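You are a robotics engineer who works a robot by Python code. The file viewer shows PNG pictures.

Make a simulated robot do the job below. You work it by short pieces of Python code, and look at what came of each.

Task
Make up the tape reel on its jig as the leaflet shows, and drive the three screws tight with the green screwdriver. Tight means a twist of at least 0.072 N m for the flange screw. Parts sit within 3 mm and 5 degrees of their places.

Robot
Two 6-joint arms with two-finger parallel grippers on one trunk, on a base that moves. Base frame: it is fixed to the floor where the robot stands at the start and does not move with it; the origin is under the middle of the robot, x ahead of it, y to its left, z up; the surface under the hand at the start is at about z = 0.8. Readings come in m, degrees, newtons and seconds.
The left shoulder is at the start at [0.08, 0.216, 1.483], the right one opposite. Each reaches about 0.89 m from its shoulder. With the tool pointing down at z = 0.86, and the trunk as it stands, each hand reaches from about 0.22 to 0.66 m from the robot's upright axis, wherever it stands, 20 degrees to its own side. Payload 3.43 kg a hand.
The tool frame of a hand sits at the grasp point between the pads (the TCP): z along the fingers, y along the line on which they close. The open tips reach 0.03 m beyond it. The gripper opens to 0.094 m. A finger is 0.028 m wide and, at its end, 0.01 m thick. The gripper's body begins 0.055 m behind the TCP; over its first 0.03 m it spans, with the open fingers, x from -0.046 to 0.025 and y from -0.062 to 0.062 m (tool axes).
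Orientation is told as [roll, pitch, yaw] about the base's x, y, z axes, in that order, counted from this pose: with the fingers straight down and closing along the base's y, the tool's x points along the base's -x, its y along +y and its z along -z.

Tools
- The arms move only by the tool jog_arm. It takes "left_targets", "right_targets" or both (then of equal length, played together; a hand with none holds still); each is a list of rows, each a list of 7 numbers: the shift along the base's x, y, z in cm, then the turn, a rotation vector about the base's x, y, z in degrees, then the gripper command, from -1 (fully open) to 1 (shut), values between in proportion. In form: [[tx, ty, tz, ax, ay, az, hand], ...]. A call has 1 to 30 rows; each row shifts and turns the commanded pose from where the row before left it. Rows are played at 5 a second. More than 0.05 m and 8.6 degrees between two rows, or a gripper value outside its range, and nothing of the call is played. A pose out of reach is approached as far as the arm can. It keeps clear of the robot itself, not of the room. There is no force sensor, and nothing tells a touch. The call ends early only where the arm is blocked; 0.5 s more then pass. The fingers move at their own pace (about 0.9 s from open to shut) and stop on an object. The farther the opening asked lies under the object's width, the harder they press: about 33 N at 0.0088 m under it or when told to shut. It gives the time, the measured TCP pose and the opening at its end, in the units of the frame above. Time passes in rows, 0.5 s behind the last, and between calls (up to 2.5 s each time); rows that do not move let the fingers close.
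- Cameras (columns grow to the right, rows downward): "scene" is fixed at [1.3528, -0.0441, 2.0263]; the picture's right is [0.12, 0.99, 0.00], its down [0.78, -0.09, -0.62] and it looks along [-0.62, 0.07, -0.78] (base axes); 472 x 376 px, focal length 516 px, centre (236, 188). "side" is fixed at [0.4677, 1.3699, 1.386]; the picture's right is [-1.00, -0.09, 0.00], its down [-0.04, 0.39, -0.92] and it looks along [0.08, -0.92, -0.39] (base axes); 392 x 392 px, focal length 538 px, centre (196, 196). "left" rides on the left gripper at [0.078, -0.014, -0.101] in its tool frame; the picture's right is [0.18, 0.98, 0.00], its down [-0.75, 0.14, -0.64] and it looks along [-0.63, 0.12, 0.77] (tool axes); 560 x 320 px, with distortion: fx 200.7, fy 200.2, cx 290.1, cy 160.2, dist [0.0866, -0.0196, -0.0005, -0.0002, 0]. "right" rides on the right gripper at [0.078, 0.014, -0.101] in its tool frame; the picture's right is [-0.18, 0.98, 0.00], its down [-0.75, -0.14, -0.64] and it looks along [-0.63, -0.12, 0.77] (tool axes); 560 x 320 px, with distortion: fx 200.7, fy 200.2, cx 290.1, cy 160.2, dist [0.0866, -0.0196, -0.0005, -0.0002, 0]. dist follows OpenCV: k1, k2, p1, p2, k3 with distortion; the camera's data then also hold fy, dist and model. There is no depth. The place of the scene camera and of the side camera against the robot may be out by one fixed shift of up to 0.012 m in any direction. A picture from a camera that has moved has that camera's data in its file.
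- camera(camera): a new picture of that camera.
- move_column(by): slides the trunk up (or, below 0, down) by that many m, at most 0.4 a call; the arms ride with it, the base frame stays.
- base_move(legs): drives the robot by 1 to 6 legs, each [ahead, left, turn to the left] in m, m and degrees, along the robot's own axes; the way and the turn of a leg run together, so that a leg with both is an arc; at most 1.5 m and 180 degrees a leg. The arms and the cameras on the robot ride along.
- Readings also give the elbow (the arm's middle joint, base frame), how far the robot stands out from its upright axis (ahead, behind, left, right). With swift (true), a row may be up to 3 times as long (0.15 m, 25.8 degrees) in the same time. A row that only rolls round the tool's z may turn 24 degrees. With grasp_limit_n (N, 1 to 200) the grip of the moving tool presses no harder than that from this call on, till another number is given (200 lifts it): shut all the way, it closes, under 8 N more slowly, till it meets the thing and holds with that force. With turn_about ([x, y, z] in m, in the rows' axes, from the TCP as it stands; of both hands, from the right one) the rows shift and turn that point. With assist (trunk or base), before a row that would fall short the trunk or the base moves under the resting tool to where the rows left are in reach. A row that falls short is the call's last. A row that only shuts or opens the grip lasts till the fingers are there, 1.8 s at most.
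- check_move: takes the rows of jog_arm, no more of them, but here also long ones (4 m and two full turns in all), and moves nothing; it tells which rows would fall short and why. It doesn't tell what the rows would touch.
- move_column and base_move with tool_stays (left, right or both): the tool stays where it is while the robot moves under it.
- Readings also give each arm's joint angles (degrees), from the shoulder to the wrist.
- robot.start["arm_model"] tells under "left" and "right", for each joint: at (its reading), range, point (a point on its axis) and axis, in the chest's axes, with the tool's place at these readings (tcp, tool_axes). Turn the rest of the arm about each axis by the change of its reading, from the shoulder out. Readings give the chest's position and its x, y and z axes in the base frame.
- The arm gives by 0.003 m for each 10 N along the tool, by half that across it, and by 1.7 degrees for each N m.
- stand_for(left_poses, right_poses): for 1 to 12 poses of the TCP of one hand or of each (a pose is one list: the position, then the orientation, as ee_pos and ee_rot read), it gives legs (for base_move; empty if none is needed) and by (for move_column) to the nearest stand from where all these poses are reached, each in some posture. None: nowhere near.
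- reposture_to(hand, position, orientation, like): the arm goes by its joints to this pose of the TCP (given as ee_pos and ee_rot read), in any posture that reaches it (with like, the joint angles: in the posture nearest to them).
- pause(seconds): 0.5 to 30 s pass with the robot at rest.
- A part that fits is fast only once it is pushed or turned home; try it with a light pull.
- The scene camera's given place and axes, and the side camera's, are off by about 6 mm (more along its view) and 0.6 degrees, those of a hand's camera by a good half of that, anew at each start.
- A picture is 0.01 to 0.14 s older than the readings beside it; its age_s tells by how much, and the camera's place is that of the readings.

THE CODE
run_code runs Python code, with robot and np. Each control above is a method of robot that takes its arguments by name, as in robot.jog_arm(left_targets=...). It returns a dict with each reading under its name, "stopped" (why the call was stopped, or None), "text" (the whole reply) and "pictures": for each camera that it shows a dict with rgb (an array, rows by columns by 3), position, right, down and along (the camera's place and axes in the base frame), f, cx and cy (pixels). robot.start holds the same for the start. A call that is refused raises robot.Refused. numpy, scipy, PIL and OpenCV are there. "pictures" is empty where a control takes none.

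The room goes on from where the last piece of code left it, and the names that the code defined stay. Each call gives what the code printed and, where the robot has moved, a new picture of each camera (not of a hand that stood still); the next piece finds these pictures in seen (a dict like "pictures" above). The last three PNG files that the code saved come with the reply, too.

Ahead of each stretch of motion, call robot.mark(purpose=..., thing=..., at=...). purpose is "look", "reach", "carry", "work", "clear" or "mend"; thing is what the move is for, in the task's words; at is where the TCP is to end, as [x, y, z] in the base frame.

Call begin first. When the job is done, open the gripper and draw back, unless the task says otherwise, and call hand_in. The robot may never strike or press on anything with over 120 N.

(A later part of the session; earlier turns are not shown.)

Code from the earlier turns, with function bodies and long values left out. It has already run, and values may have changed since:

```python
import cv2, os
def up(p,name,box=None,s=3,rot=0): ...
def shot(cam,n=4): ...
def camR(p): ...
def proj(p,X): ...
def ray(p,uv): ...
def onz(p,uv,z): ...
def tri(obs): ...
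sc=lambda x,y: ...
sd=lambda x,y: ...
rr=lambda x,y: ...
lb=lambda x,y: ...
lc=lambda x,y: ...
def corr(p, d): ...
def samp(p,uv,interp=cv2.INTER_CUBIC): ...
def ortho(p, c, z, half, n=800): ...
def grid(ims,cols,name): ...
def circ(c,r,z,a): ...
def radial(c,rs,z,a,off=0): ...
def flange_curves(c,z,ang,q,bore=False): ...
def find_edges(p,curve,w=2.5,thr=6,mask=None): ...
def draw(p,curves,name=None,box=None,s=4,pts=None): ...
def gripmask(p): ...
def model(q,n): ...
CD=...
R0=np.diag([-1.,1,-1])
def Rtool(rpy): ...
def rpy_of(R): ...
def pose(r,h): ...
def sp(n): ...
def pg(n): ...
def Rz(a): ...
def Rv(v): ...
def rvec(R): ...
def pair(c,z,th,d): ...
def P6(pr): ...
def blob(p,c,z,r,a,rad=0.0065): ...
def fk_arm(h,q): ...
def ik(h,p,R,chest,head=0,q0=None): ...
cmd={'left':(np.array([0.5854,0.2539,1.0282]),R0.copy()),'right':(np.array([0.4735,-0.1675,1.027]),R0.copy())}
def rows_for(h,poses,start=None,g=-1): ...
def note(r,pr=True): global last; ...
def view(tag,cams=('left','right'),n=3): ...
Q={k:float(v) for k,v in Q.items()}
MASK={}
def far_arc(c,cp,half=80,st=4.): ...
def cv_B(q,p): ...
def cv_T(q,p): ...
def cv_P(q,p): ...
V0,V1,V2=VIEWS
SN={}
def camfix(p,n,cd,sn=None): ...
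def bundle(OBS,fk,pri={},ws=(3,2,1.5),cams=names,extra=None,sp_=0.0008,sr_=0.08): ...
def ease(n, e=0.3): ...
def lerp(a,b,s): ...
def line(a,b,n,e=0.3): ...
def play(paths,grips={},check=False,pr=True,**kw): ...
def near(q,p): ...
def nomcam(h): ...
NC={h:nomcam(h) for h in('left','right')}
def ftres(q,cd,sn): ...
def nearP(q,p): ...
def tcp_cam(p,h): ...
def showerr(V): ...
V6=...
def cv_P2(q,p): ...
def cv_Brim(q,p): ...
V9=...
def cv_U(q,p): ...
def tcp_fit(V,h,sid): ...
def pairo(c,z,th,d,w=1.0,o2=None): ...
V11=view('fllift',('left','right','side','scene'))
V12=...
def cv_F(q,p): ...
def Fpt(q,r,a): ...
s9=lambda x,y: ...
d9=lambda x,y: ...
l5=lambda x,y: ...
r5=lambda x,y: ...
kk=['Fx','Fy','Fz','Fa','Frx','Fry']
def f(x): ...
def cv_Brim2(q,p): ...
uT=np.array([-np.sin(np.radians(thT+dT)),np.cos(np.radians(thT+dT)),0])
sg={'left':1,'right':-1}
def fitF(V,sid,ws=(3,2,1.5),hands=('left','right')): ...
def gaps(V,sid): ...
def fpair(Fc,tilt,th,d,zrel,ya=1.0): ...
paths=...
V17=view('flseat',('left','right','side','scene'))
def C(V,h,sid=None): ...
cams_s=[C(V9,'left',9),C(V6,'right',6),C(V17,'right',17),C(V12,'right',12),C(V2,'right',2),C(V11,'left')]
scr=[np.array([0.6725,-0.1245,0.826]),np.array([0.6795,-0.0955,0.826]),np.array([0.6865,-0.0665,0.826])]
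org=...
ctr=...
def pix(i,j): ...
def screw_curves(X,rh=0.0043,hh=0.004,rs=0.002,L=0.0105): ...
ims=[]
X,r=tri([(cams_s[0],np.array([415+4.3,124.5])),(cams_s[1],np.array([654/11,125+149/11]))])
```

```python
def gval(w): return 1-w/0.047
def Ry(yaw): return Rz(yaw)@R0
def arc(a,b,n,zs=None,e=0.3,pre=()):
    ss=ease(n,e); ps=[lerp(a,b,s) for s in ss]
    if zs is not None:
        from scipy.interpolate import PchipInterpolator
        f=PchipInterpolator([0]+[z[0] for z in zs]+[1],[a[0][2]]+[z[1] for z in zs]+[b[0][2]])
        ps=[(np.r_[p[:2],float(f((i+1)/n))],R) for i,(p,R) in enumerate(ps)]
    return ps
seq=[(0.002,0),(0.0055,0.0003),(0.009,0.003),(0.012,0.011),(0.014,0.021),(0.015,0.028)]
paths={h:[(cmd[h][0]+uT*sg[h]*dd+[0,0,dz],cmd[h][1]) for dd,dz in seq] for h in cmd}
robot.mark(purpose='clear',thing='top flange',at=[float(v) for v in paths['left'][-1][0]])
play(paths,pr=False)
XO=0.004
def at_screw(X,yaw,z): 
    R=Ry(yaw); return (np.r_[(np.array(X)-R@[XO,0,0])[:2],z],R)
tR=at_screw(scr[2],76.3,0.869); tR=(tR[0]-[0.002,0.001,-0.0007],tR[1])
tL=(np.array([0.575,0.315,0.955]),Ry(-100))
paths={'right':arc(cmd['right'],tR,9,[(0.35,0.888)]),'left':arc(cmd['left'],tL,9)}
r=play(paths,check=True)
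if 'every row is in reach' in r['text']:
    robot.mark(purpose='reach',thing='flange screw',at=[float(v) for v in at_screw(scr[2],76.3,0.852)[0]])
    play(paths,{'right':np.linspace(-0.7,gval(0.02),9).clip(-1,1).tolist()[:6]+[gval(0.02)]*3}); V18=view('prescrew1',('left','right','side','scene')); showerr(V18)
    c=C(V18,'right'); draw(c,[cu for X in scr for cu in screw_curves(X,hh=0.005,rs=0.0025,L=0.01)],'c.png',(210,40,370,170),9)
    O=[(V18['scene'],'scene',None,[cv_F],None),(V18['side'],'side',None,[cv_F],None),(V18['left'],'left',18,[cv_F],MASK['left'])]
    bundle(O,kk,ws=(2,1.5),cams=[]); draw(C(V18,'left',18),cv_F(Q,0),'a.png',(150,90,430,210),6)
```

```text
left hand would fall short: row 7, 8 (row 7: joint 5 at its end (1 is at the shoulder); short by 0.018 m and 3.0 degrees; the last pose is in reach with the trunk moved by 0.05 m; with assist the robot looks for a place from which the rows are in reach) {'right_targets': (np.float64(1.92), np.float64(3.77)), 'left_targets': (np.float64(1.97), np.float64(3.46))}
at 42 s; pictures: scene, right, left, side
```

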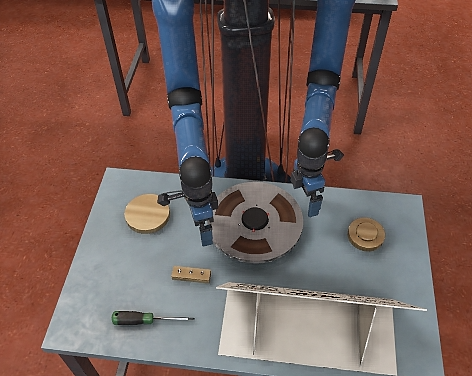

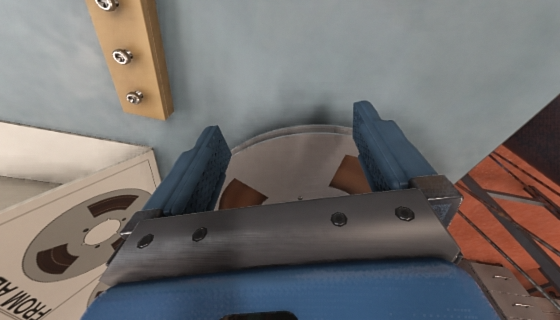

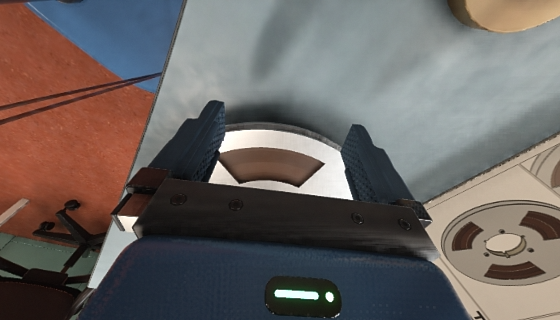

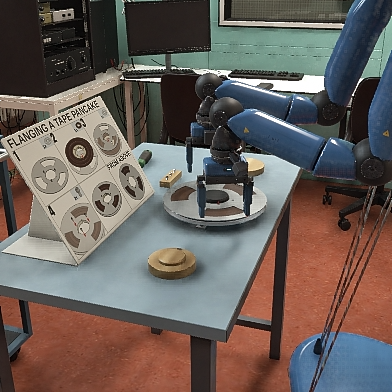

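```python
tL=(np.array([0.555,0.335,0.905]),Ry(-80))
paths={'right':arc(cmd['right'],tR,9,[(0.35,0.888)]),'left':arc(cmd['left'],tL,9)}
r=play(paths,check=True)
if 'every row is in reach' in r['text']:
    robot.mark(purpose='reach',thing='flange screw',at=[float(v) for v in at_screw(scr[2],76.3,0.852)[0]])
    play(paths,{'right':np.linspace(-0.7,gval(0.02),6).tolist()+[gval(0.02)]*3}); V18=view('prescrew1',('left','right','side','scene')); showerr(V18)
    c=C(V18,'right'); draw(c,[cu for X in scr for cu in screw_curves(X,hh=0.005,rs=0.0025,L=0.01)],'c.png',(210,40,370,170),9)
    O=[(V18['scene'],'scene',None,[cv_F],None),(V18['side'],'side',None,[cv_F],None)]
    bundle(O,kk,ws=(2,1.5),cams=[])
```

```text
every row is in reach {'right_targets': (np.float64(1.92), np.float64(3.77)), 'left_targets': (np.float64(1.74), np.float64(0.3))}
t 44.1 stopped None chest [0.0669, 0.1428, 1.3841] base [0.0661, 0.1431, -0.0]
left [0.5538 0.3339 0.9074] [0.0, 0.2, -79.8] open 0.0938 err mm [-1.2 -1.1  2.4] [0.2 0.  0.2] [-3.4, 10.1, 0.0, 100.5, -0.1, -110.8, -76.5]
right [ 0.6832 -0.063   0.869 ] [0.0, 0.1, 76.5] open 0.0202 err mm [ 0.4 -0.1 -0.7] [-0.1  0.   0.2] [-1.0, 31.1, 0.0, 62.3, 0.0, -93.4, -75.4]
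 cam in tool left [ 78.4 -14.9 -99.3] vs cmd [  77.1  -16.6 -102. ]
 cam in tool right [  78.9   13.6 -101.7] vs cmd [  78.8   12.9 -101.1]
left tcp from cam - cmd [-2.3 -1.1  0.4] [0.22 0.23 0.09]
right tcp from cam - cmd [ 0.9 -1.  -0.3] [-0.17  0.05  0.22]
n 383 med 0.111
{'Fx': (0.5384, 0.0003), 'Fy': (0.0936, 0.0003), 'Fz': (0.8326, 0.0003), 'Fa': (-13.8659, 0.2568), 'Frx': (-0.1114, 0.1836), 'Fry': (0.0497, 0.1943)}
at 44 s; pictures: scene, right, left, side, c.png
```

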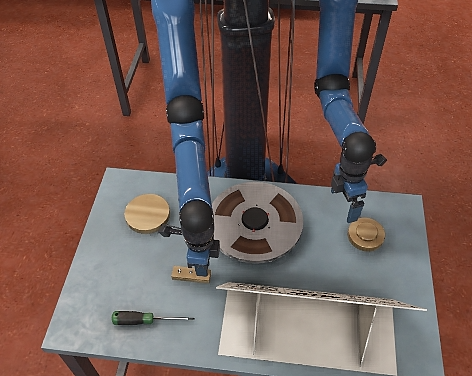

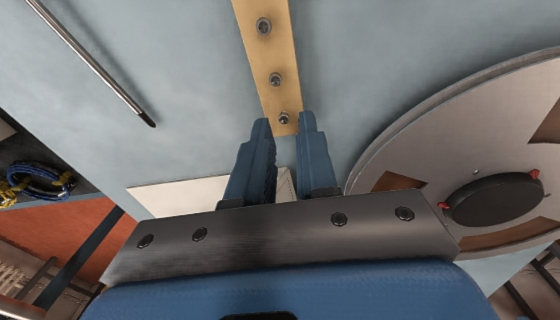

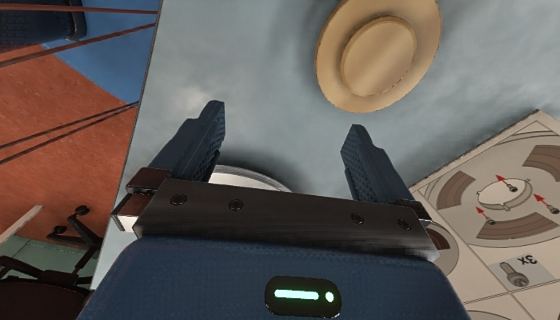

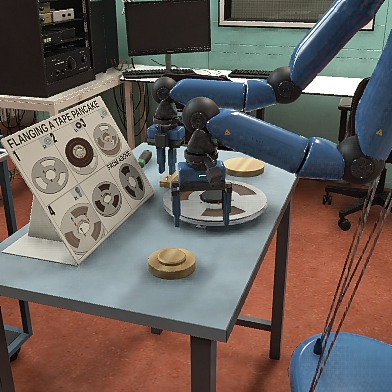

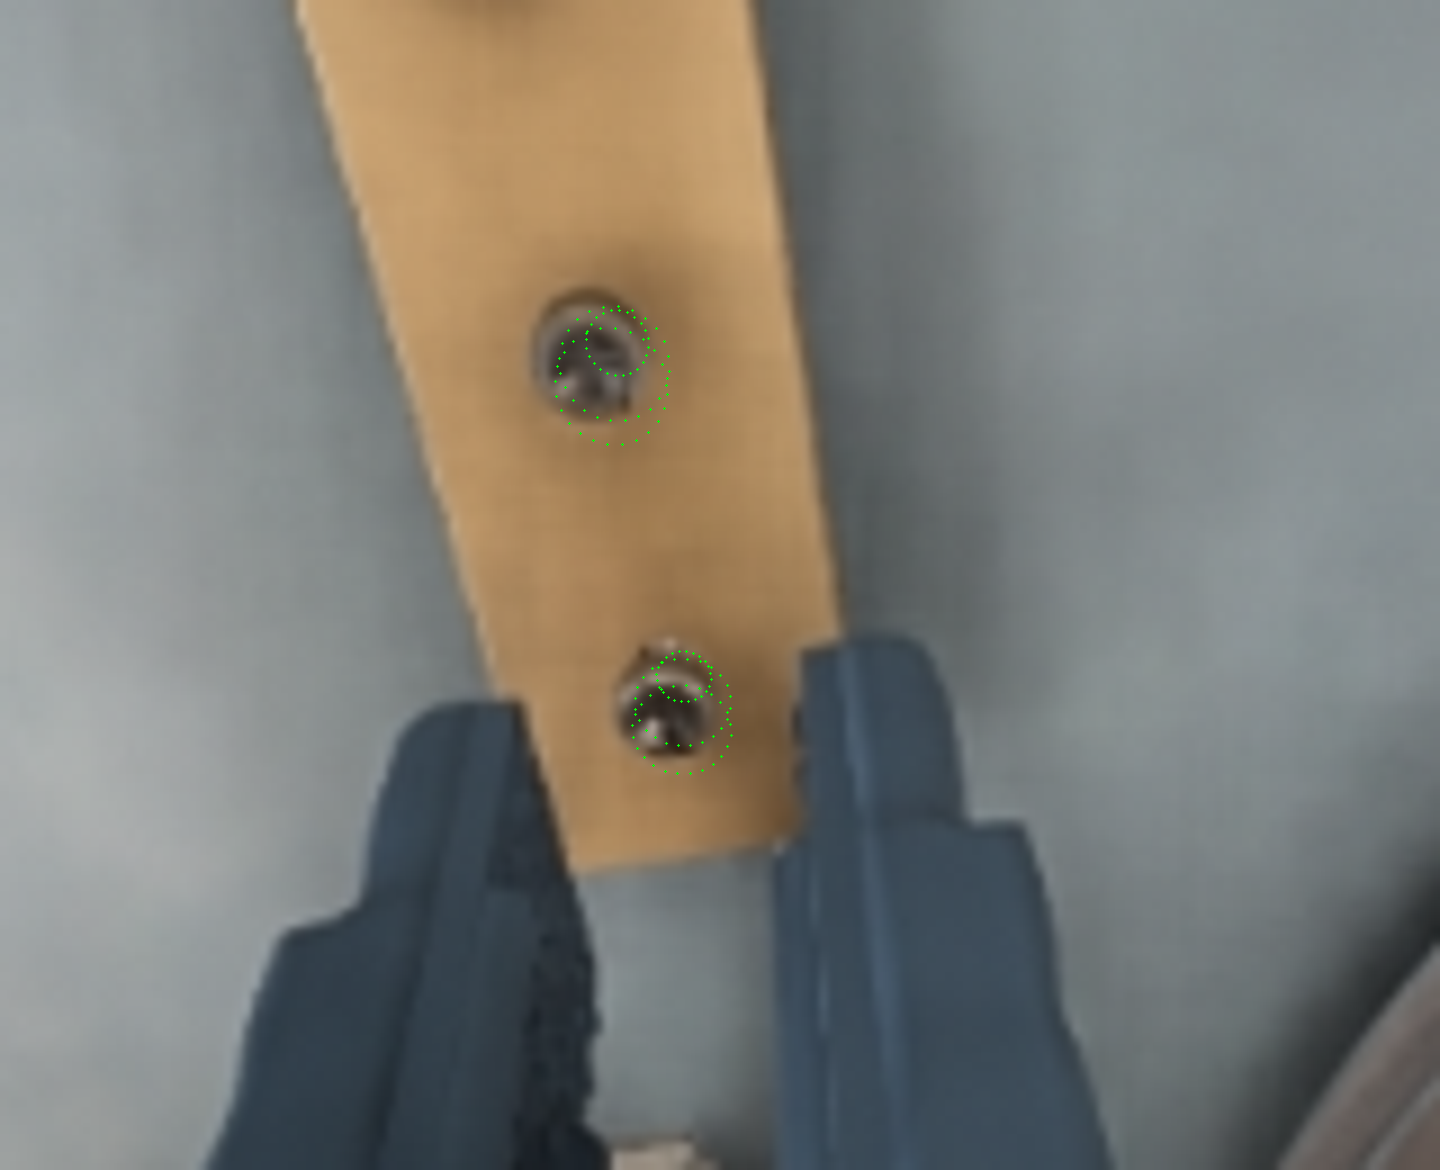

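```python
def TC(h,rgb=None):
    c=corr(NC[h],CD[h]); c['rgb']=rgb; return c
c=TC('right',V18['right']['rgb'])
print(proj(c,[[0.0138,-0.0109,0.03],[0.0138,0.0109,0.03]]),'seen (267.9,117.9),(299.2,112.2)')
for uv in [(283.7,119.6),(210+588/9,40+365/9)]:
    print(onz(c,uv,0.869-0.8268))
up(V18['right'],'a.png',(100,70,170,140),16)
up(V18['left'],'b.png',(440,120,560,310),7,180)
```

```text
[[267.7996 117.2518]
 [298.4034 112.1884]] seen (267.9,117.9),(299.2,112.2)
[ 0.0036 -0.0019  0.0422]
[ 0.0333 -0.0016  0.0422]
at 44 s; pictures: a.png, b.png
```

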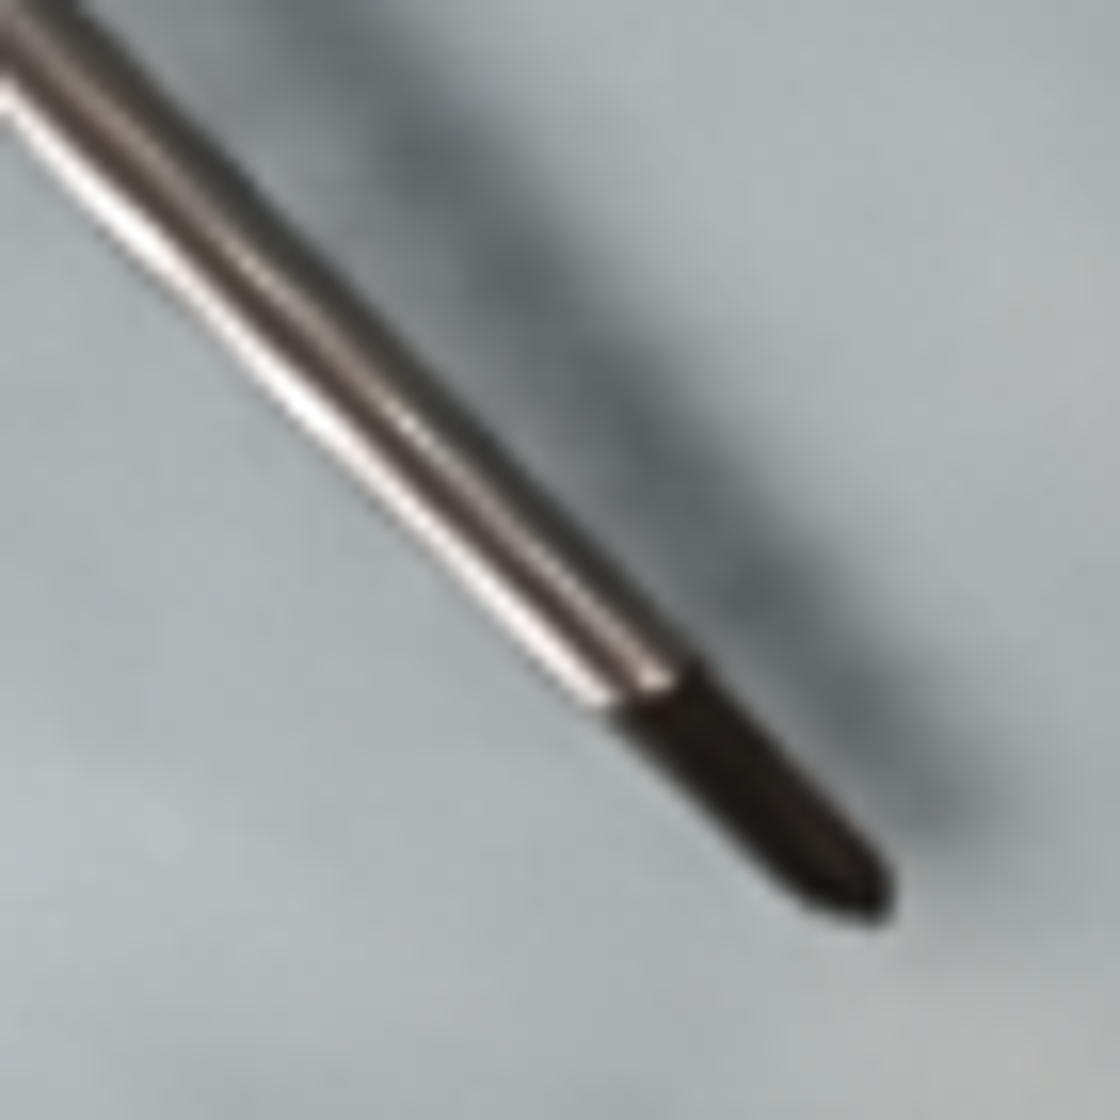

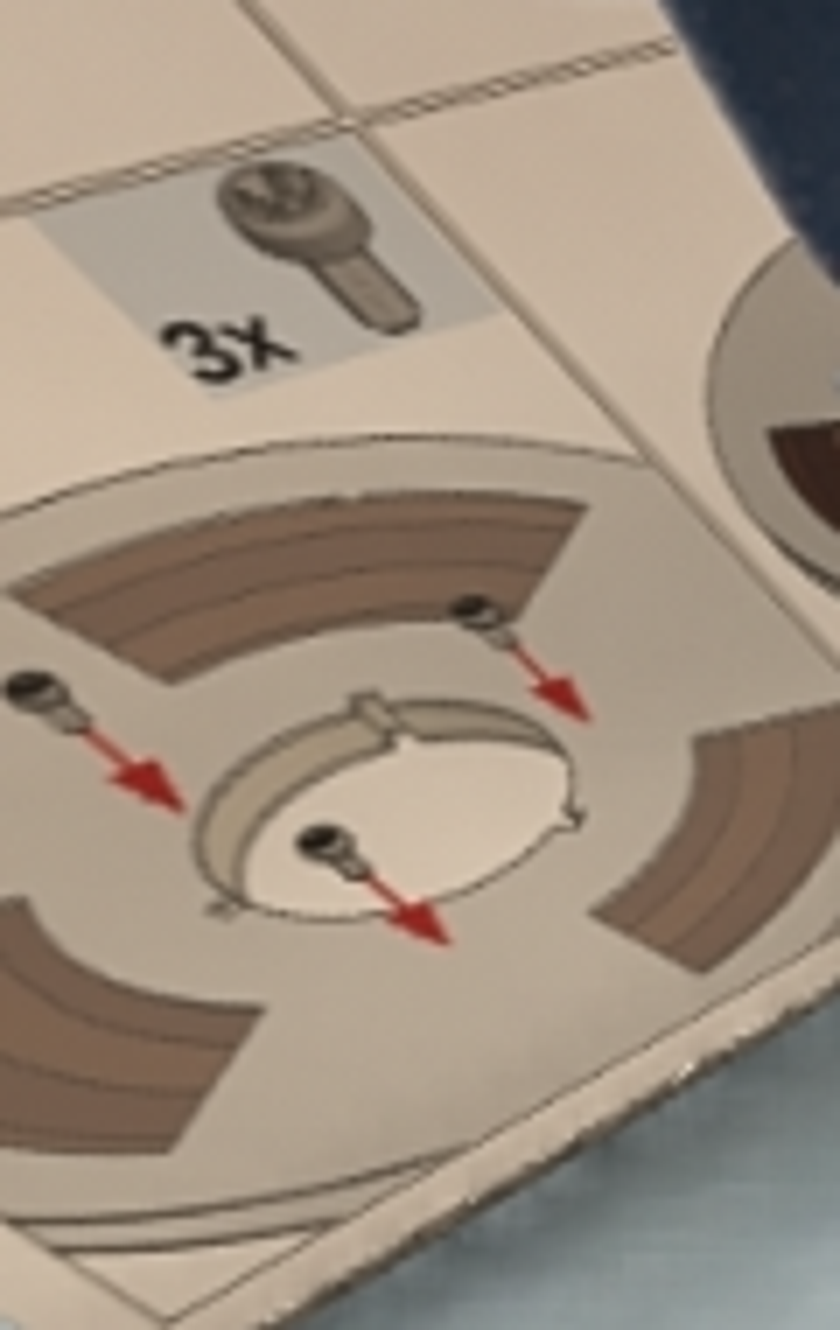

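```python
p,R=cmd['right']; tg=(p+R@[-0.0004,-0.0020,0.0167],R)
ps=[(p+R@[-0.0004*a,-0.002*a,0.0167*b],R) for a,b in[(0.5,0.15),(0.9,0.45),(1,0.75),(1,0.93),(1,1)]]
play({'right':ps},pr=False); V19=view('atscrew1',('right',))
play({'right':[tg]},{'right':1.0},grasp_limit_n=12); V20=view('gripscrew1',('right',)); showerr(V20)
def tool_screw(x,y,ztop,rs=0.002,L=0.015):
    A=np.arange(0,360,15.); X=(x,y); return [circ(X,0.00425,ztop,A),circ(X,0.00425,ztop+0.005,A),circ(X,rs,ztop+L,A)]
grid([draw(TC('right',V['right']['rgb']),tool_screw(0.004,0,0.0255,L=0.01),None,(255,100,320,160),13) for V in(V19,V20)],2,'a.png')
```

```text
cam in tool right [  79.    14.4 -101.5] vs cmd [  77.2   12.8 -101.3]
t 46.9 stopped None chest [0.0669, 0.1428, 1.3841] base [0.0662, 0.1431, -0.0]
left [0.5538 0.3337 0.9074] [0.0, 0.3, -79.8] open 0.0938 err mm [-1.2 -1.3  2.4] [0.3 0.1 0.2] [-3.4, 10.1, 0.0, 100.5, -0.1, -110.8, -76.5]
right [ 0.6868 -0.0617  0.853 ] [0.0, 0.1, 76.5] open 0.0081 err mm [2.  1.3 0. ] [-0.1  0.   0.2] [-1.2, 32.0, 0.0, 57.9, 0.0, -89.9, -75.3]
 cam in tool right [  79.    14.3 -101.4] vs cmd [  77.2   12.4 -101.5]
right tcp from cam - cmd [ 1.7  0.3 -0.1] [-0.26  0.05  0.24]
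at 47 s; pictures: scene, right, side, a.png
```

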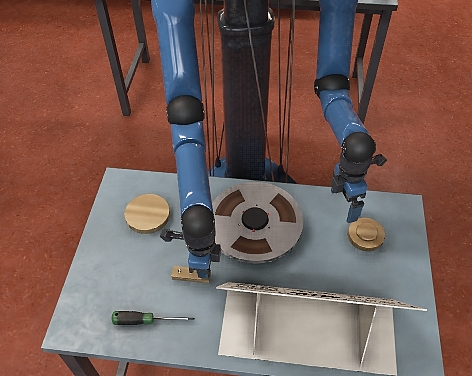

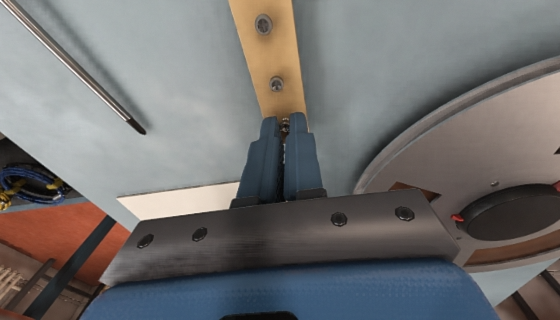

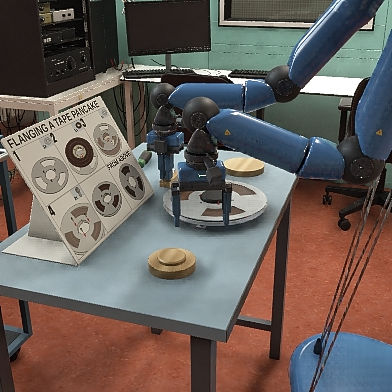

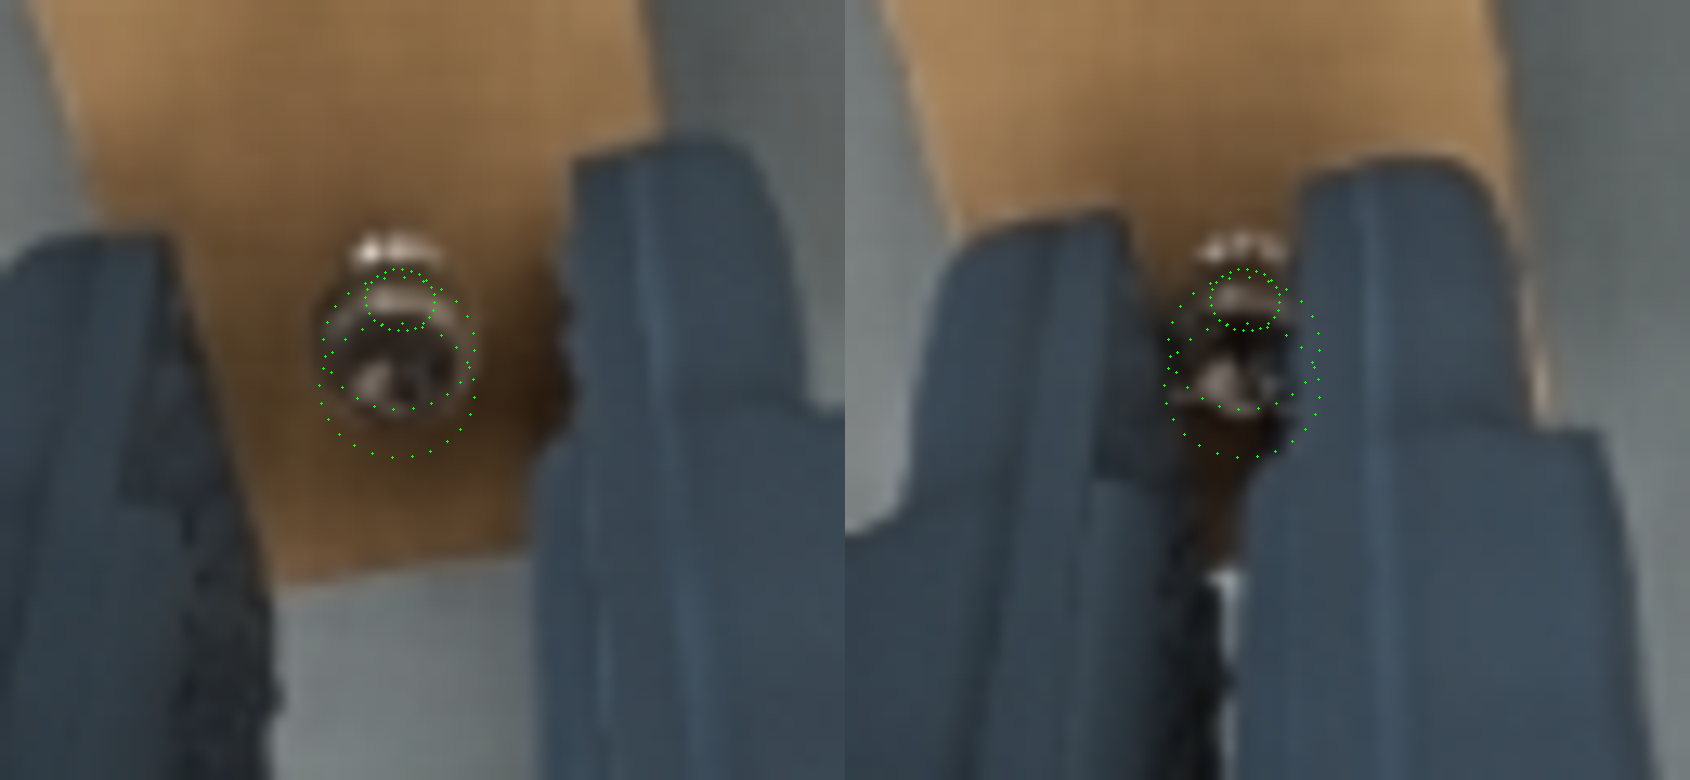

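```python
def hole(k): return circ((Q['Fx'],Q['Fy']),0.048,Q['Fz'],[Q['Fa']+60+120*k])[0]
Q.update(Fx=0.5383,Fy=0.0932,Fz=0.8324,Fa=-13.85,Frx=0.,Fry=0.)
XO=0.0047
a=(cmd['right'][0]+[0,0,0.012],cmd['right'][1])
up_=[(cmd['right'][0]+[0,0,dz],cmd['right'][1]) for dz in(0.002,0.006,0.012)]
tR=at_screw(hole(0),46.2,0.8324+0.0415+0.007); tR=(tR[0]-[0.002,0.001,-0.0005],tR[1])
ps=up_+arc(a,tR,12,[(0.25,0.889),(0.7,0.892)])
robot.mark(purpose='carry',thing='flange screw',at=[float(v) for v in at_screw(hole(0),46.2,0.870)[0]])
play({'right':ps}); V21=view('overhole1',('right','scene','side'),n=6); showerr(V21)
c=C(V21,'right'); draw(c,cv_F(Q,0),'b.png',(100,0,480,210),4.5)
im=draw(TC('right',V21['right']['rgb']),tool_screw(0.0047,0,0.0265),None,(260,95,310,145),17); im2=draw(c,[circ(hole(0),0.0028,Q['Fz'],np.arange(0,360,20.))],None,(260,95,310,145),17)
grid([im,im2],2,'a.png')
```

```text
t 50.4 stopped None chest [0.0669, 0.1428, 1.3841] base [0.0661, 0.1431, -0.0]
left [0.5538 0.3337 0.9074] [0.0, 0.3, -79.8] open 0.0938 err mm [-1.2 -1.3  2.4] [0.3 0.1 0.2] [-3.4, 10.1, 0.0, 100.5, -0.1, -110.8, -76.5]
right [0.5751 0.1308 0.8818] [0.4, 0.0, 46.1] open 0.008 err mm [2.3 0.6 0.4] [ 0.3  0.3 -0.1] [-25.3, 19.7, 0.0, 82.8, 0.3, -102.5, -20.8]
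 cam in tool right [  79.4   15.2 -101.5] vs cmd [  77.3   13.4 -102. ]
right tcp from cam - cmd [0.9 0.2 0.6] [ 0.1   0.29 -0.09]
at 50 s; pictures: scene, right, side, b.png, a.png
```

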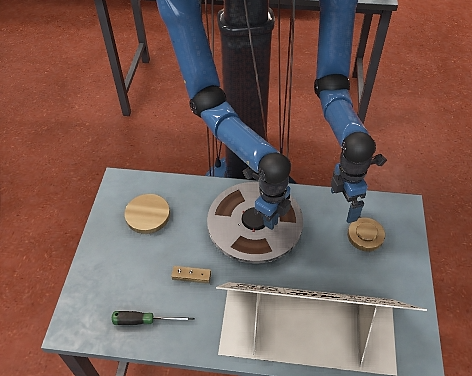

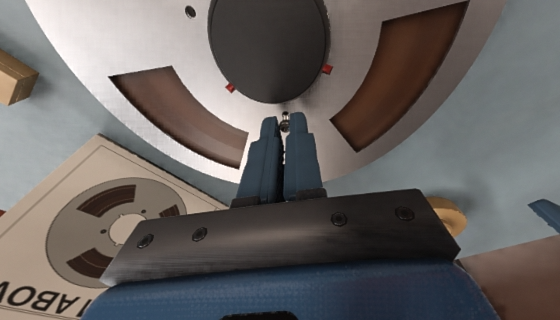

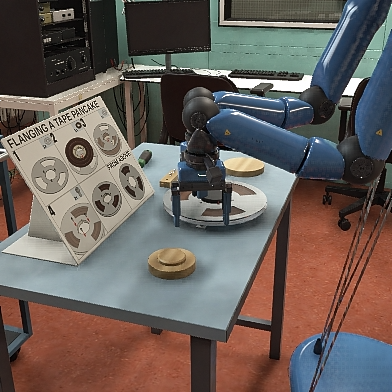

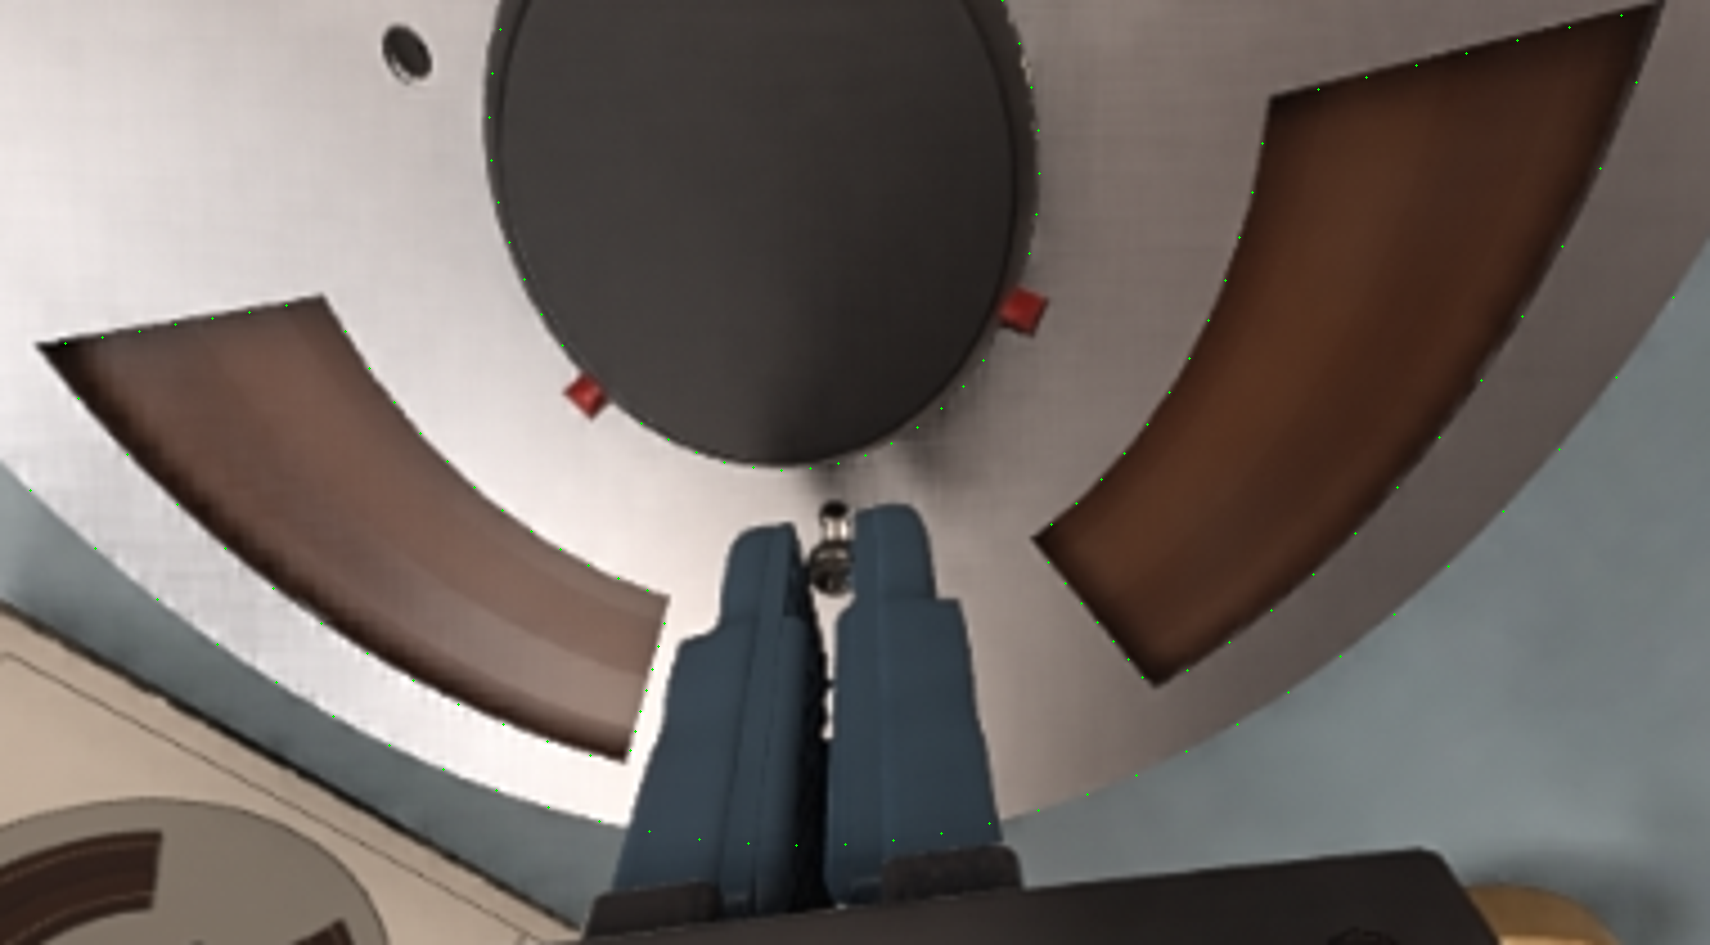

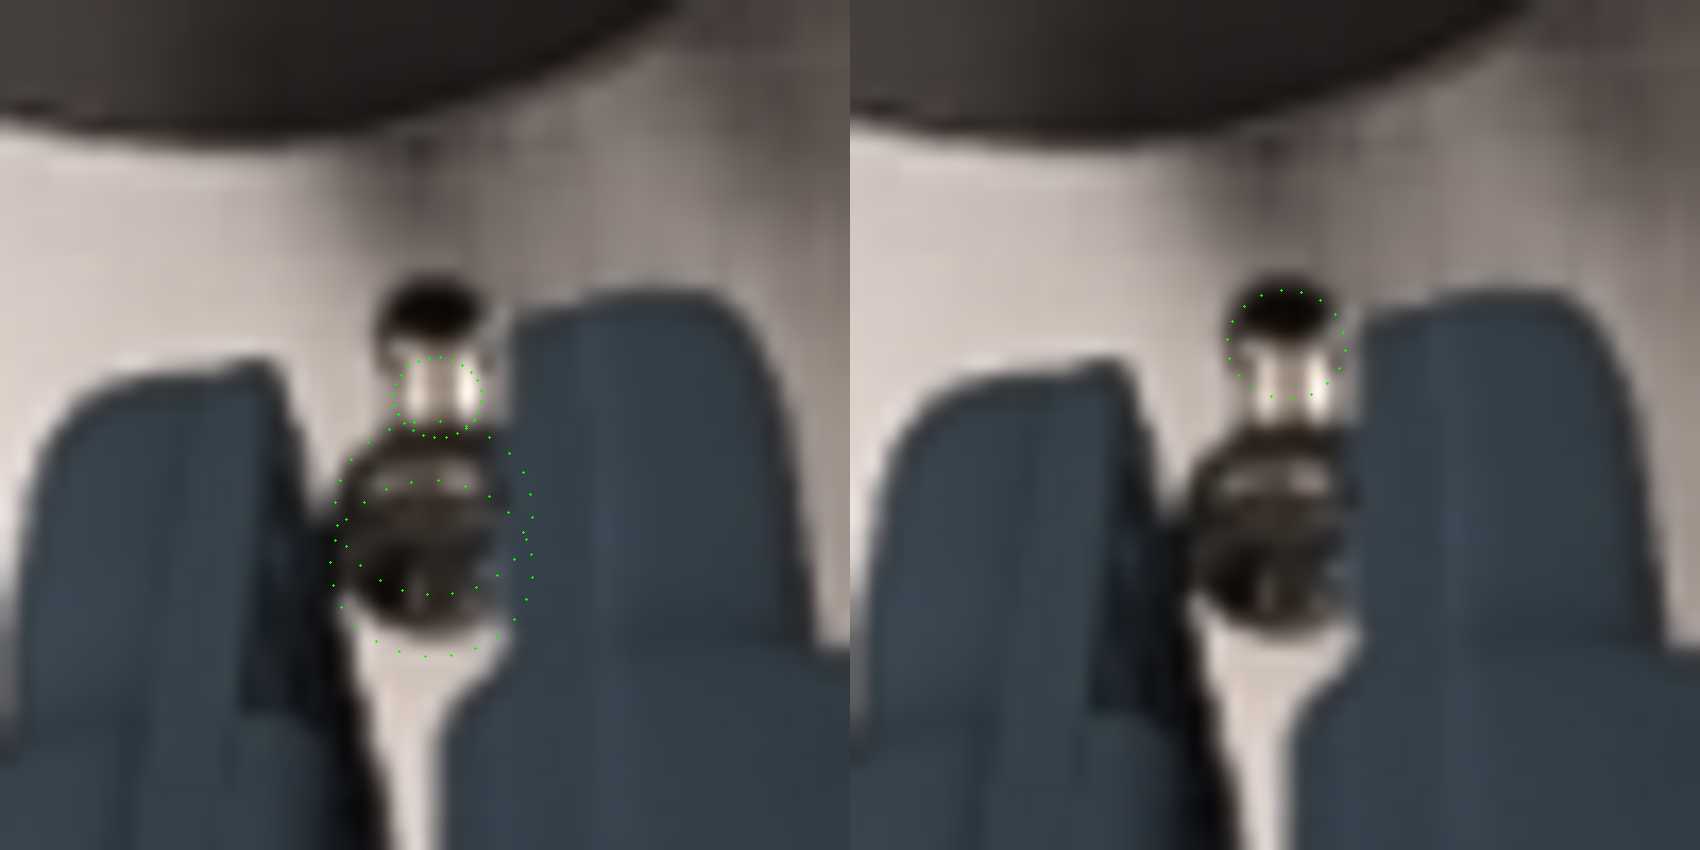

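```python
mk=np.zeros((320,560),np.uint8); cv2.fillPoly(mk,[np.array([(250,112),(320,105),(345,188),(425,184),(470,260),(505,320),(75,320),(100,285),(126,215),(215,198)],np.int32)],1); MASKC=cv2.dilate(mk,np.ones((3,3),np.uint8))>0
def cv_K(q,p):
    R=Rz(q['Ka']); c=np.array([q['Kx'],q['Ky'],q['Kz']]); w,l=q['Kw'],q['Kl']; t=np.linspace(-.9,.9,24)[:,None]; t2=np.linspace(-.8,.8,9)[:,None]
    L=[np.array([s*w,0,0])+t*[0,l,0] for s in(-1,1)]+[np.array([0,s*l,0])+t2*[w,0,0] for s in(-1,1)]
    return [x@R.T+c for x in L]
Q.update(Kx=0.6768,Ky=-0.0948,Kz=0.8169,Ka=-13.7,Kw=0.015,Kl=0.05)
def cv_Fs(q,p): return flange_curves((q['Fx'],q['Fy']),q['Fz'],q['Fa'],q,False)
O=[(V9['left'],'left',9,[cv_K,cv_T,cv_U],MASK['left']),(V6['right'],'right',6,[cv_K,cv_Brim,cv_T],MASK['right']),(V2['right'],'right',2,[cv_K,cv_B,cv_T],MASK['right']),
   (V17['right'],'right',17,[cv_K,cv_Fs],MASK['right']),(V18['right'],'right',18,[cv_K,cv_Fs],MASKC),(V19['right'],'right',19,[cv_K,cv_Fs],MASKC),(V21['right'],'right',21,[cv_Fs],MASKC)]
bundle(O,['Kx','Ky','Kz','Ka','Kw','Kl'],ws=(3,2,1.5),cams=[],sp_=0.0012,sr_=0.15)
def in_tool(V,h,sid,X):
    p,R=tcp_fit(V,h,sid); return (np.array(X)-p)@R
def slot(j): return np.array([Q['Kx'],Q['Ky'],Q['Kz']])+Rz(Q['Ka'])@[0,0.03*(j-1),0]
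print('block hole in tool at grasp',in_tool(V19,'right',19,slot(2)),'at V18',in_tool(V18,'right',18,slot(2)))
print('flange hole in tool',in_tool(V21,'right',21,hole(0)))
print([ (slot(j),scr[j]) for j in range(3)])
c=C(V21,'right',21)
grid([draw(c,[circ(hole(k),0.0028,Q['Fz'],np.arange(0,360,20.)) for k in range(3)],None,b,20) for b in((265,98,305,138),(170,0,210,40))],2,'a.png')
draw(C(V19,'right',19),cv_K(Q,0)+cv_Fs(Q,0)+[circ(slot(j),0.0025,Q['Kz'],np.arange(0,360,20.)) for j in range(3)],'b.png',(200,0,560,220),4.5);
```

```text
n 871 med 0.186
{'Kx': (0.6769, 0.0003), 'Ky': (-0.0949, 0.0002), 'Kz': (0.8177, 0.0003), 'Ka': (-13.6852, 0.098), 'Kw': (0.0158, 0.0001), 'Kl': (0.0498, 0.0002)}
('left', 9) [0.1 1.  0.6] [-0.03  0.1  -0.05]
('right', 6) [ 0.7 -0.1  0.9] [ 0.06 -0.02 -0.11]
('right', 2) [ 0.4  0.1 -0.4] [-0.01 -0.03 -0.02]
('right', 17) [0.  2.1 0.9] [-0.05  0.   -0.17]
('right', 18) [-0.9  2.4 -0.5] [-0.   -0.09  0.04]
('right', 19) [-0.9  1.4 -0.6] [ 0.11  0.08 -0.11]
('right', 21) [ 0.4  0.5 -0. ] [-0.02  0.01  0.02]
block hole in tool at grasp [0.0047 0.0002 0.0345] at V18 [ 0.0038 -0.002   0.0512]
flange hole in tool [ 0.0038 -0.0005  0.0495]
[(array([ 0.6698, -0.124 ,  0.8177]), array([ 0.6699, -0.1237,  0.8269])), (array([ 0.6769, -0.0949,  0.8177]), array([ 0.6765, -0.0945,  0.827 ])), (array([ 0.684 , -0.0657,  0.8177]), array([ 0.6838, -0.0658,  0.8266]))]
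at 50 s; pictures: a.png, b.png
```

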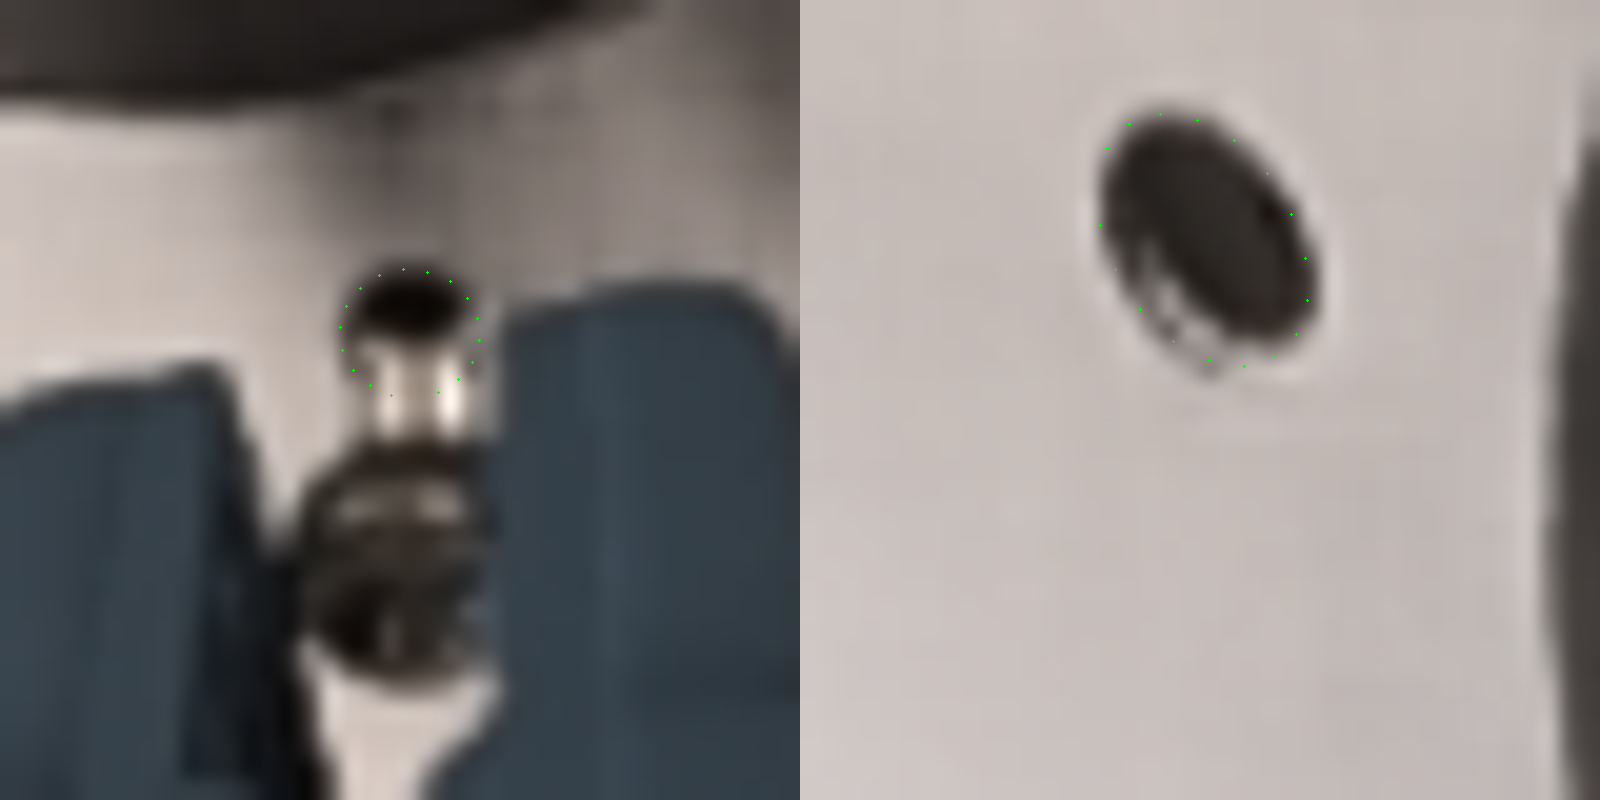

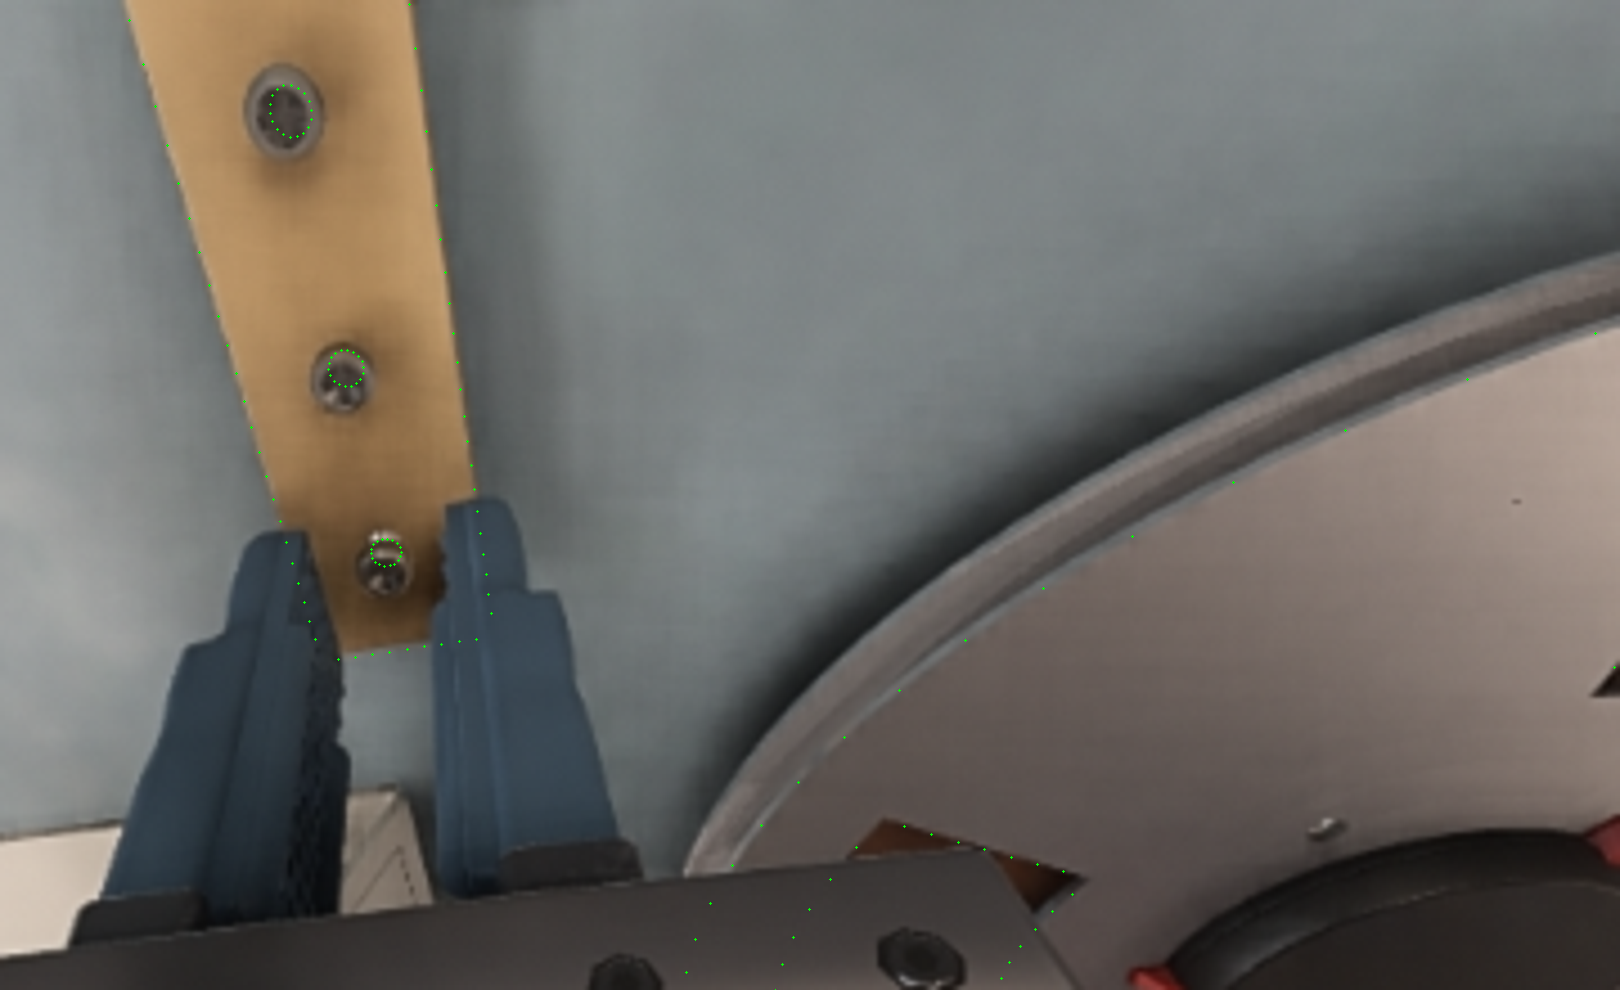

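```python
def tmove(h,d,fr=(0.5,1.0),fz=None):
    p,R=cmd[h]; fz=fz or fr
    return [(p+R@[d[0]*a,d[1]*a,d[2]*b],R) for a,b in zip(fr,fz)]
play({'right':tmove('right',(-0.0013,-0.0006,0.0065),(0.6,1,1),(0.3,0.75,1))},pr=False); V22=view('overhole1b',('right',),n=6)
def locate(V,sid,h='right',m=None):
    import io,contextlib
    with contextlib.redirect_stdout(io.StringIO()):
        bundle([(V[h],h,sid,[cv_Fs],MASKC if m is None else m)],[],ws=(3,2,1.5),cams=[],sp_=0.0015,sr_=0.12)
    print('SN',(SN[(h,sid)][:3]*1000).round(1),np.degrees(SN[(h,sid)][3:]).round(2))
locate(V22,22); print('flange hole in tool',in_tool(V22,'right',22,hole(0)))
c=C(V22,'right',22)
grid([draw(c,[circ(hole(0),0.0028,Q['Fz'],np.arange(0,360,20.))],None,(265,102,305,142),20),draw(TC('right',V22['right']['rgb']),tool_screw(0.0053,0,0.0265),None,(265,102,305,142),20)],2,'a.png')
```

```text
cam in tool right [  78.2   16.  -101.1] vs cmd [  76.    13.2 -100.7]
SN [-0.3 -0.2  0.8] [-0.08  0.02  0.05]
flange hole in tool [0.0057 0.0003 0.0427]
at 51 s; pictures: scene, right, side, a.png
```

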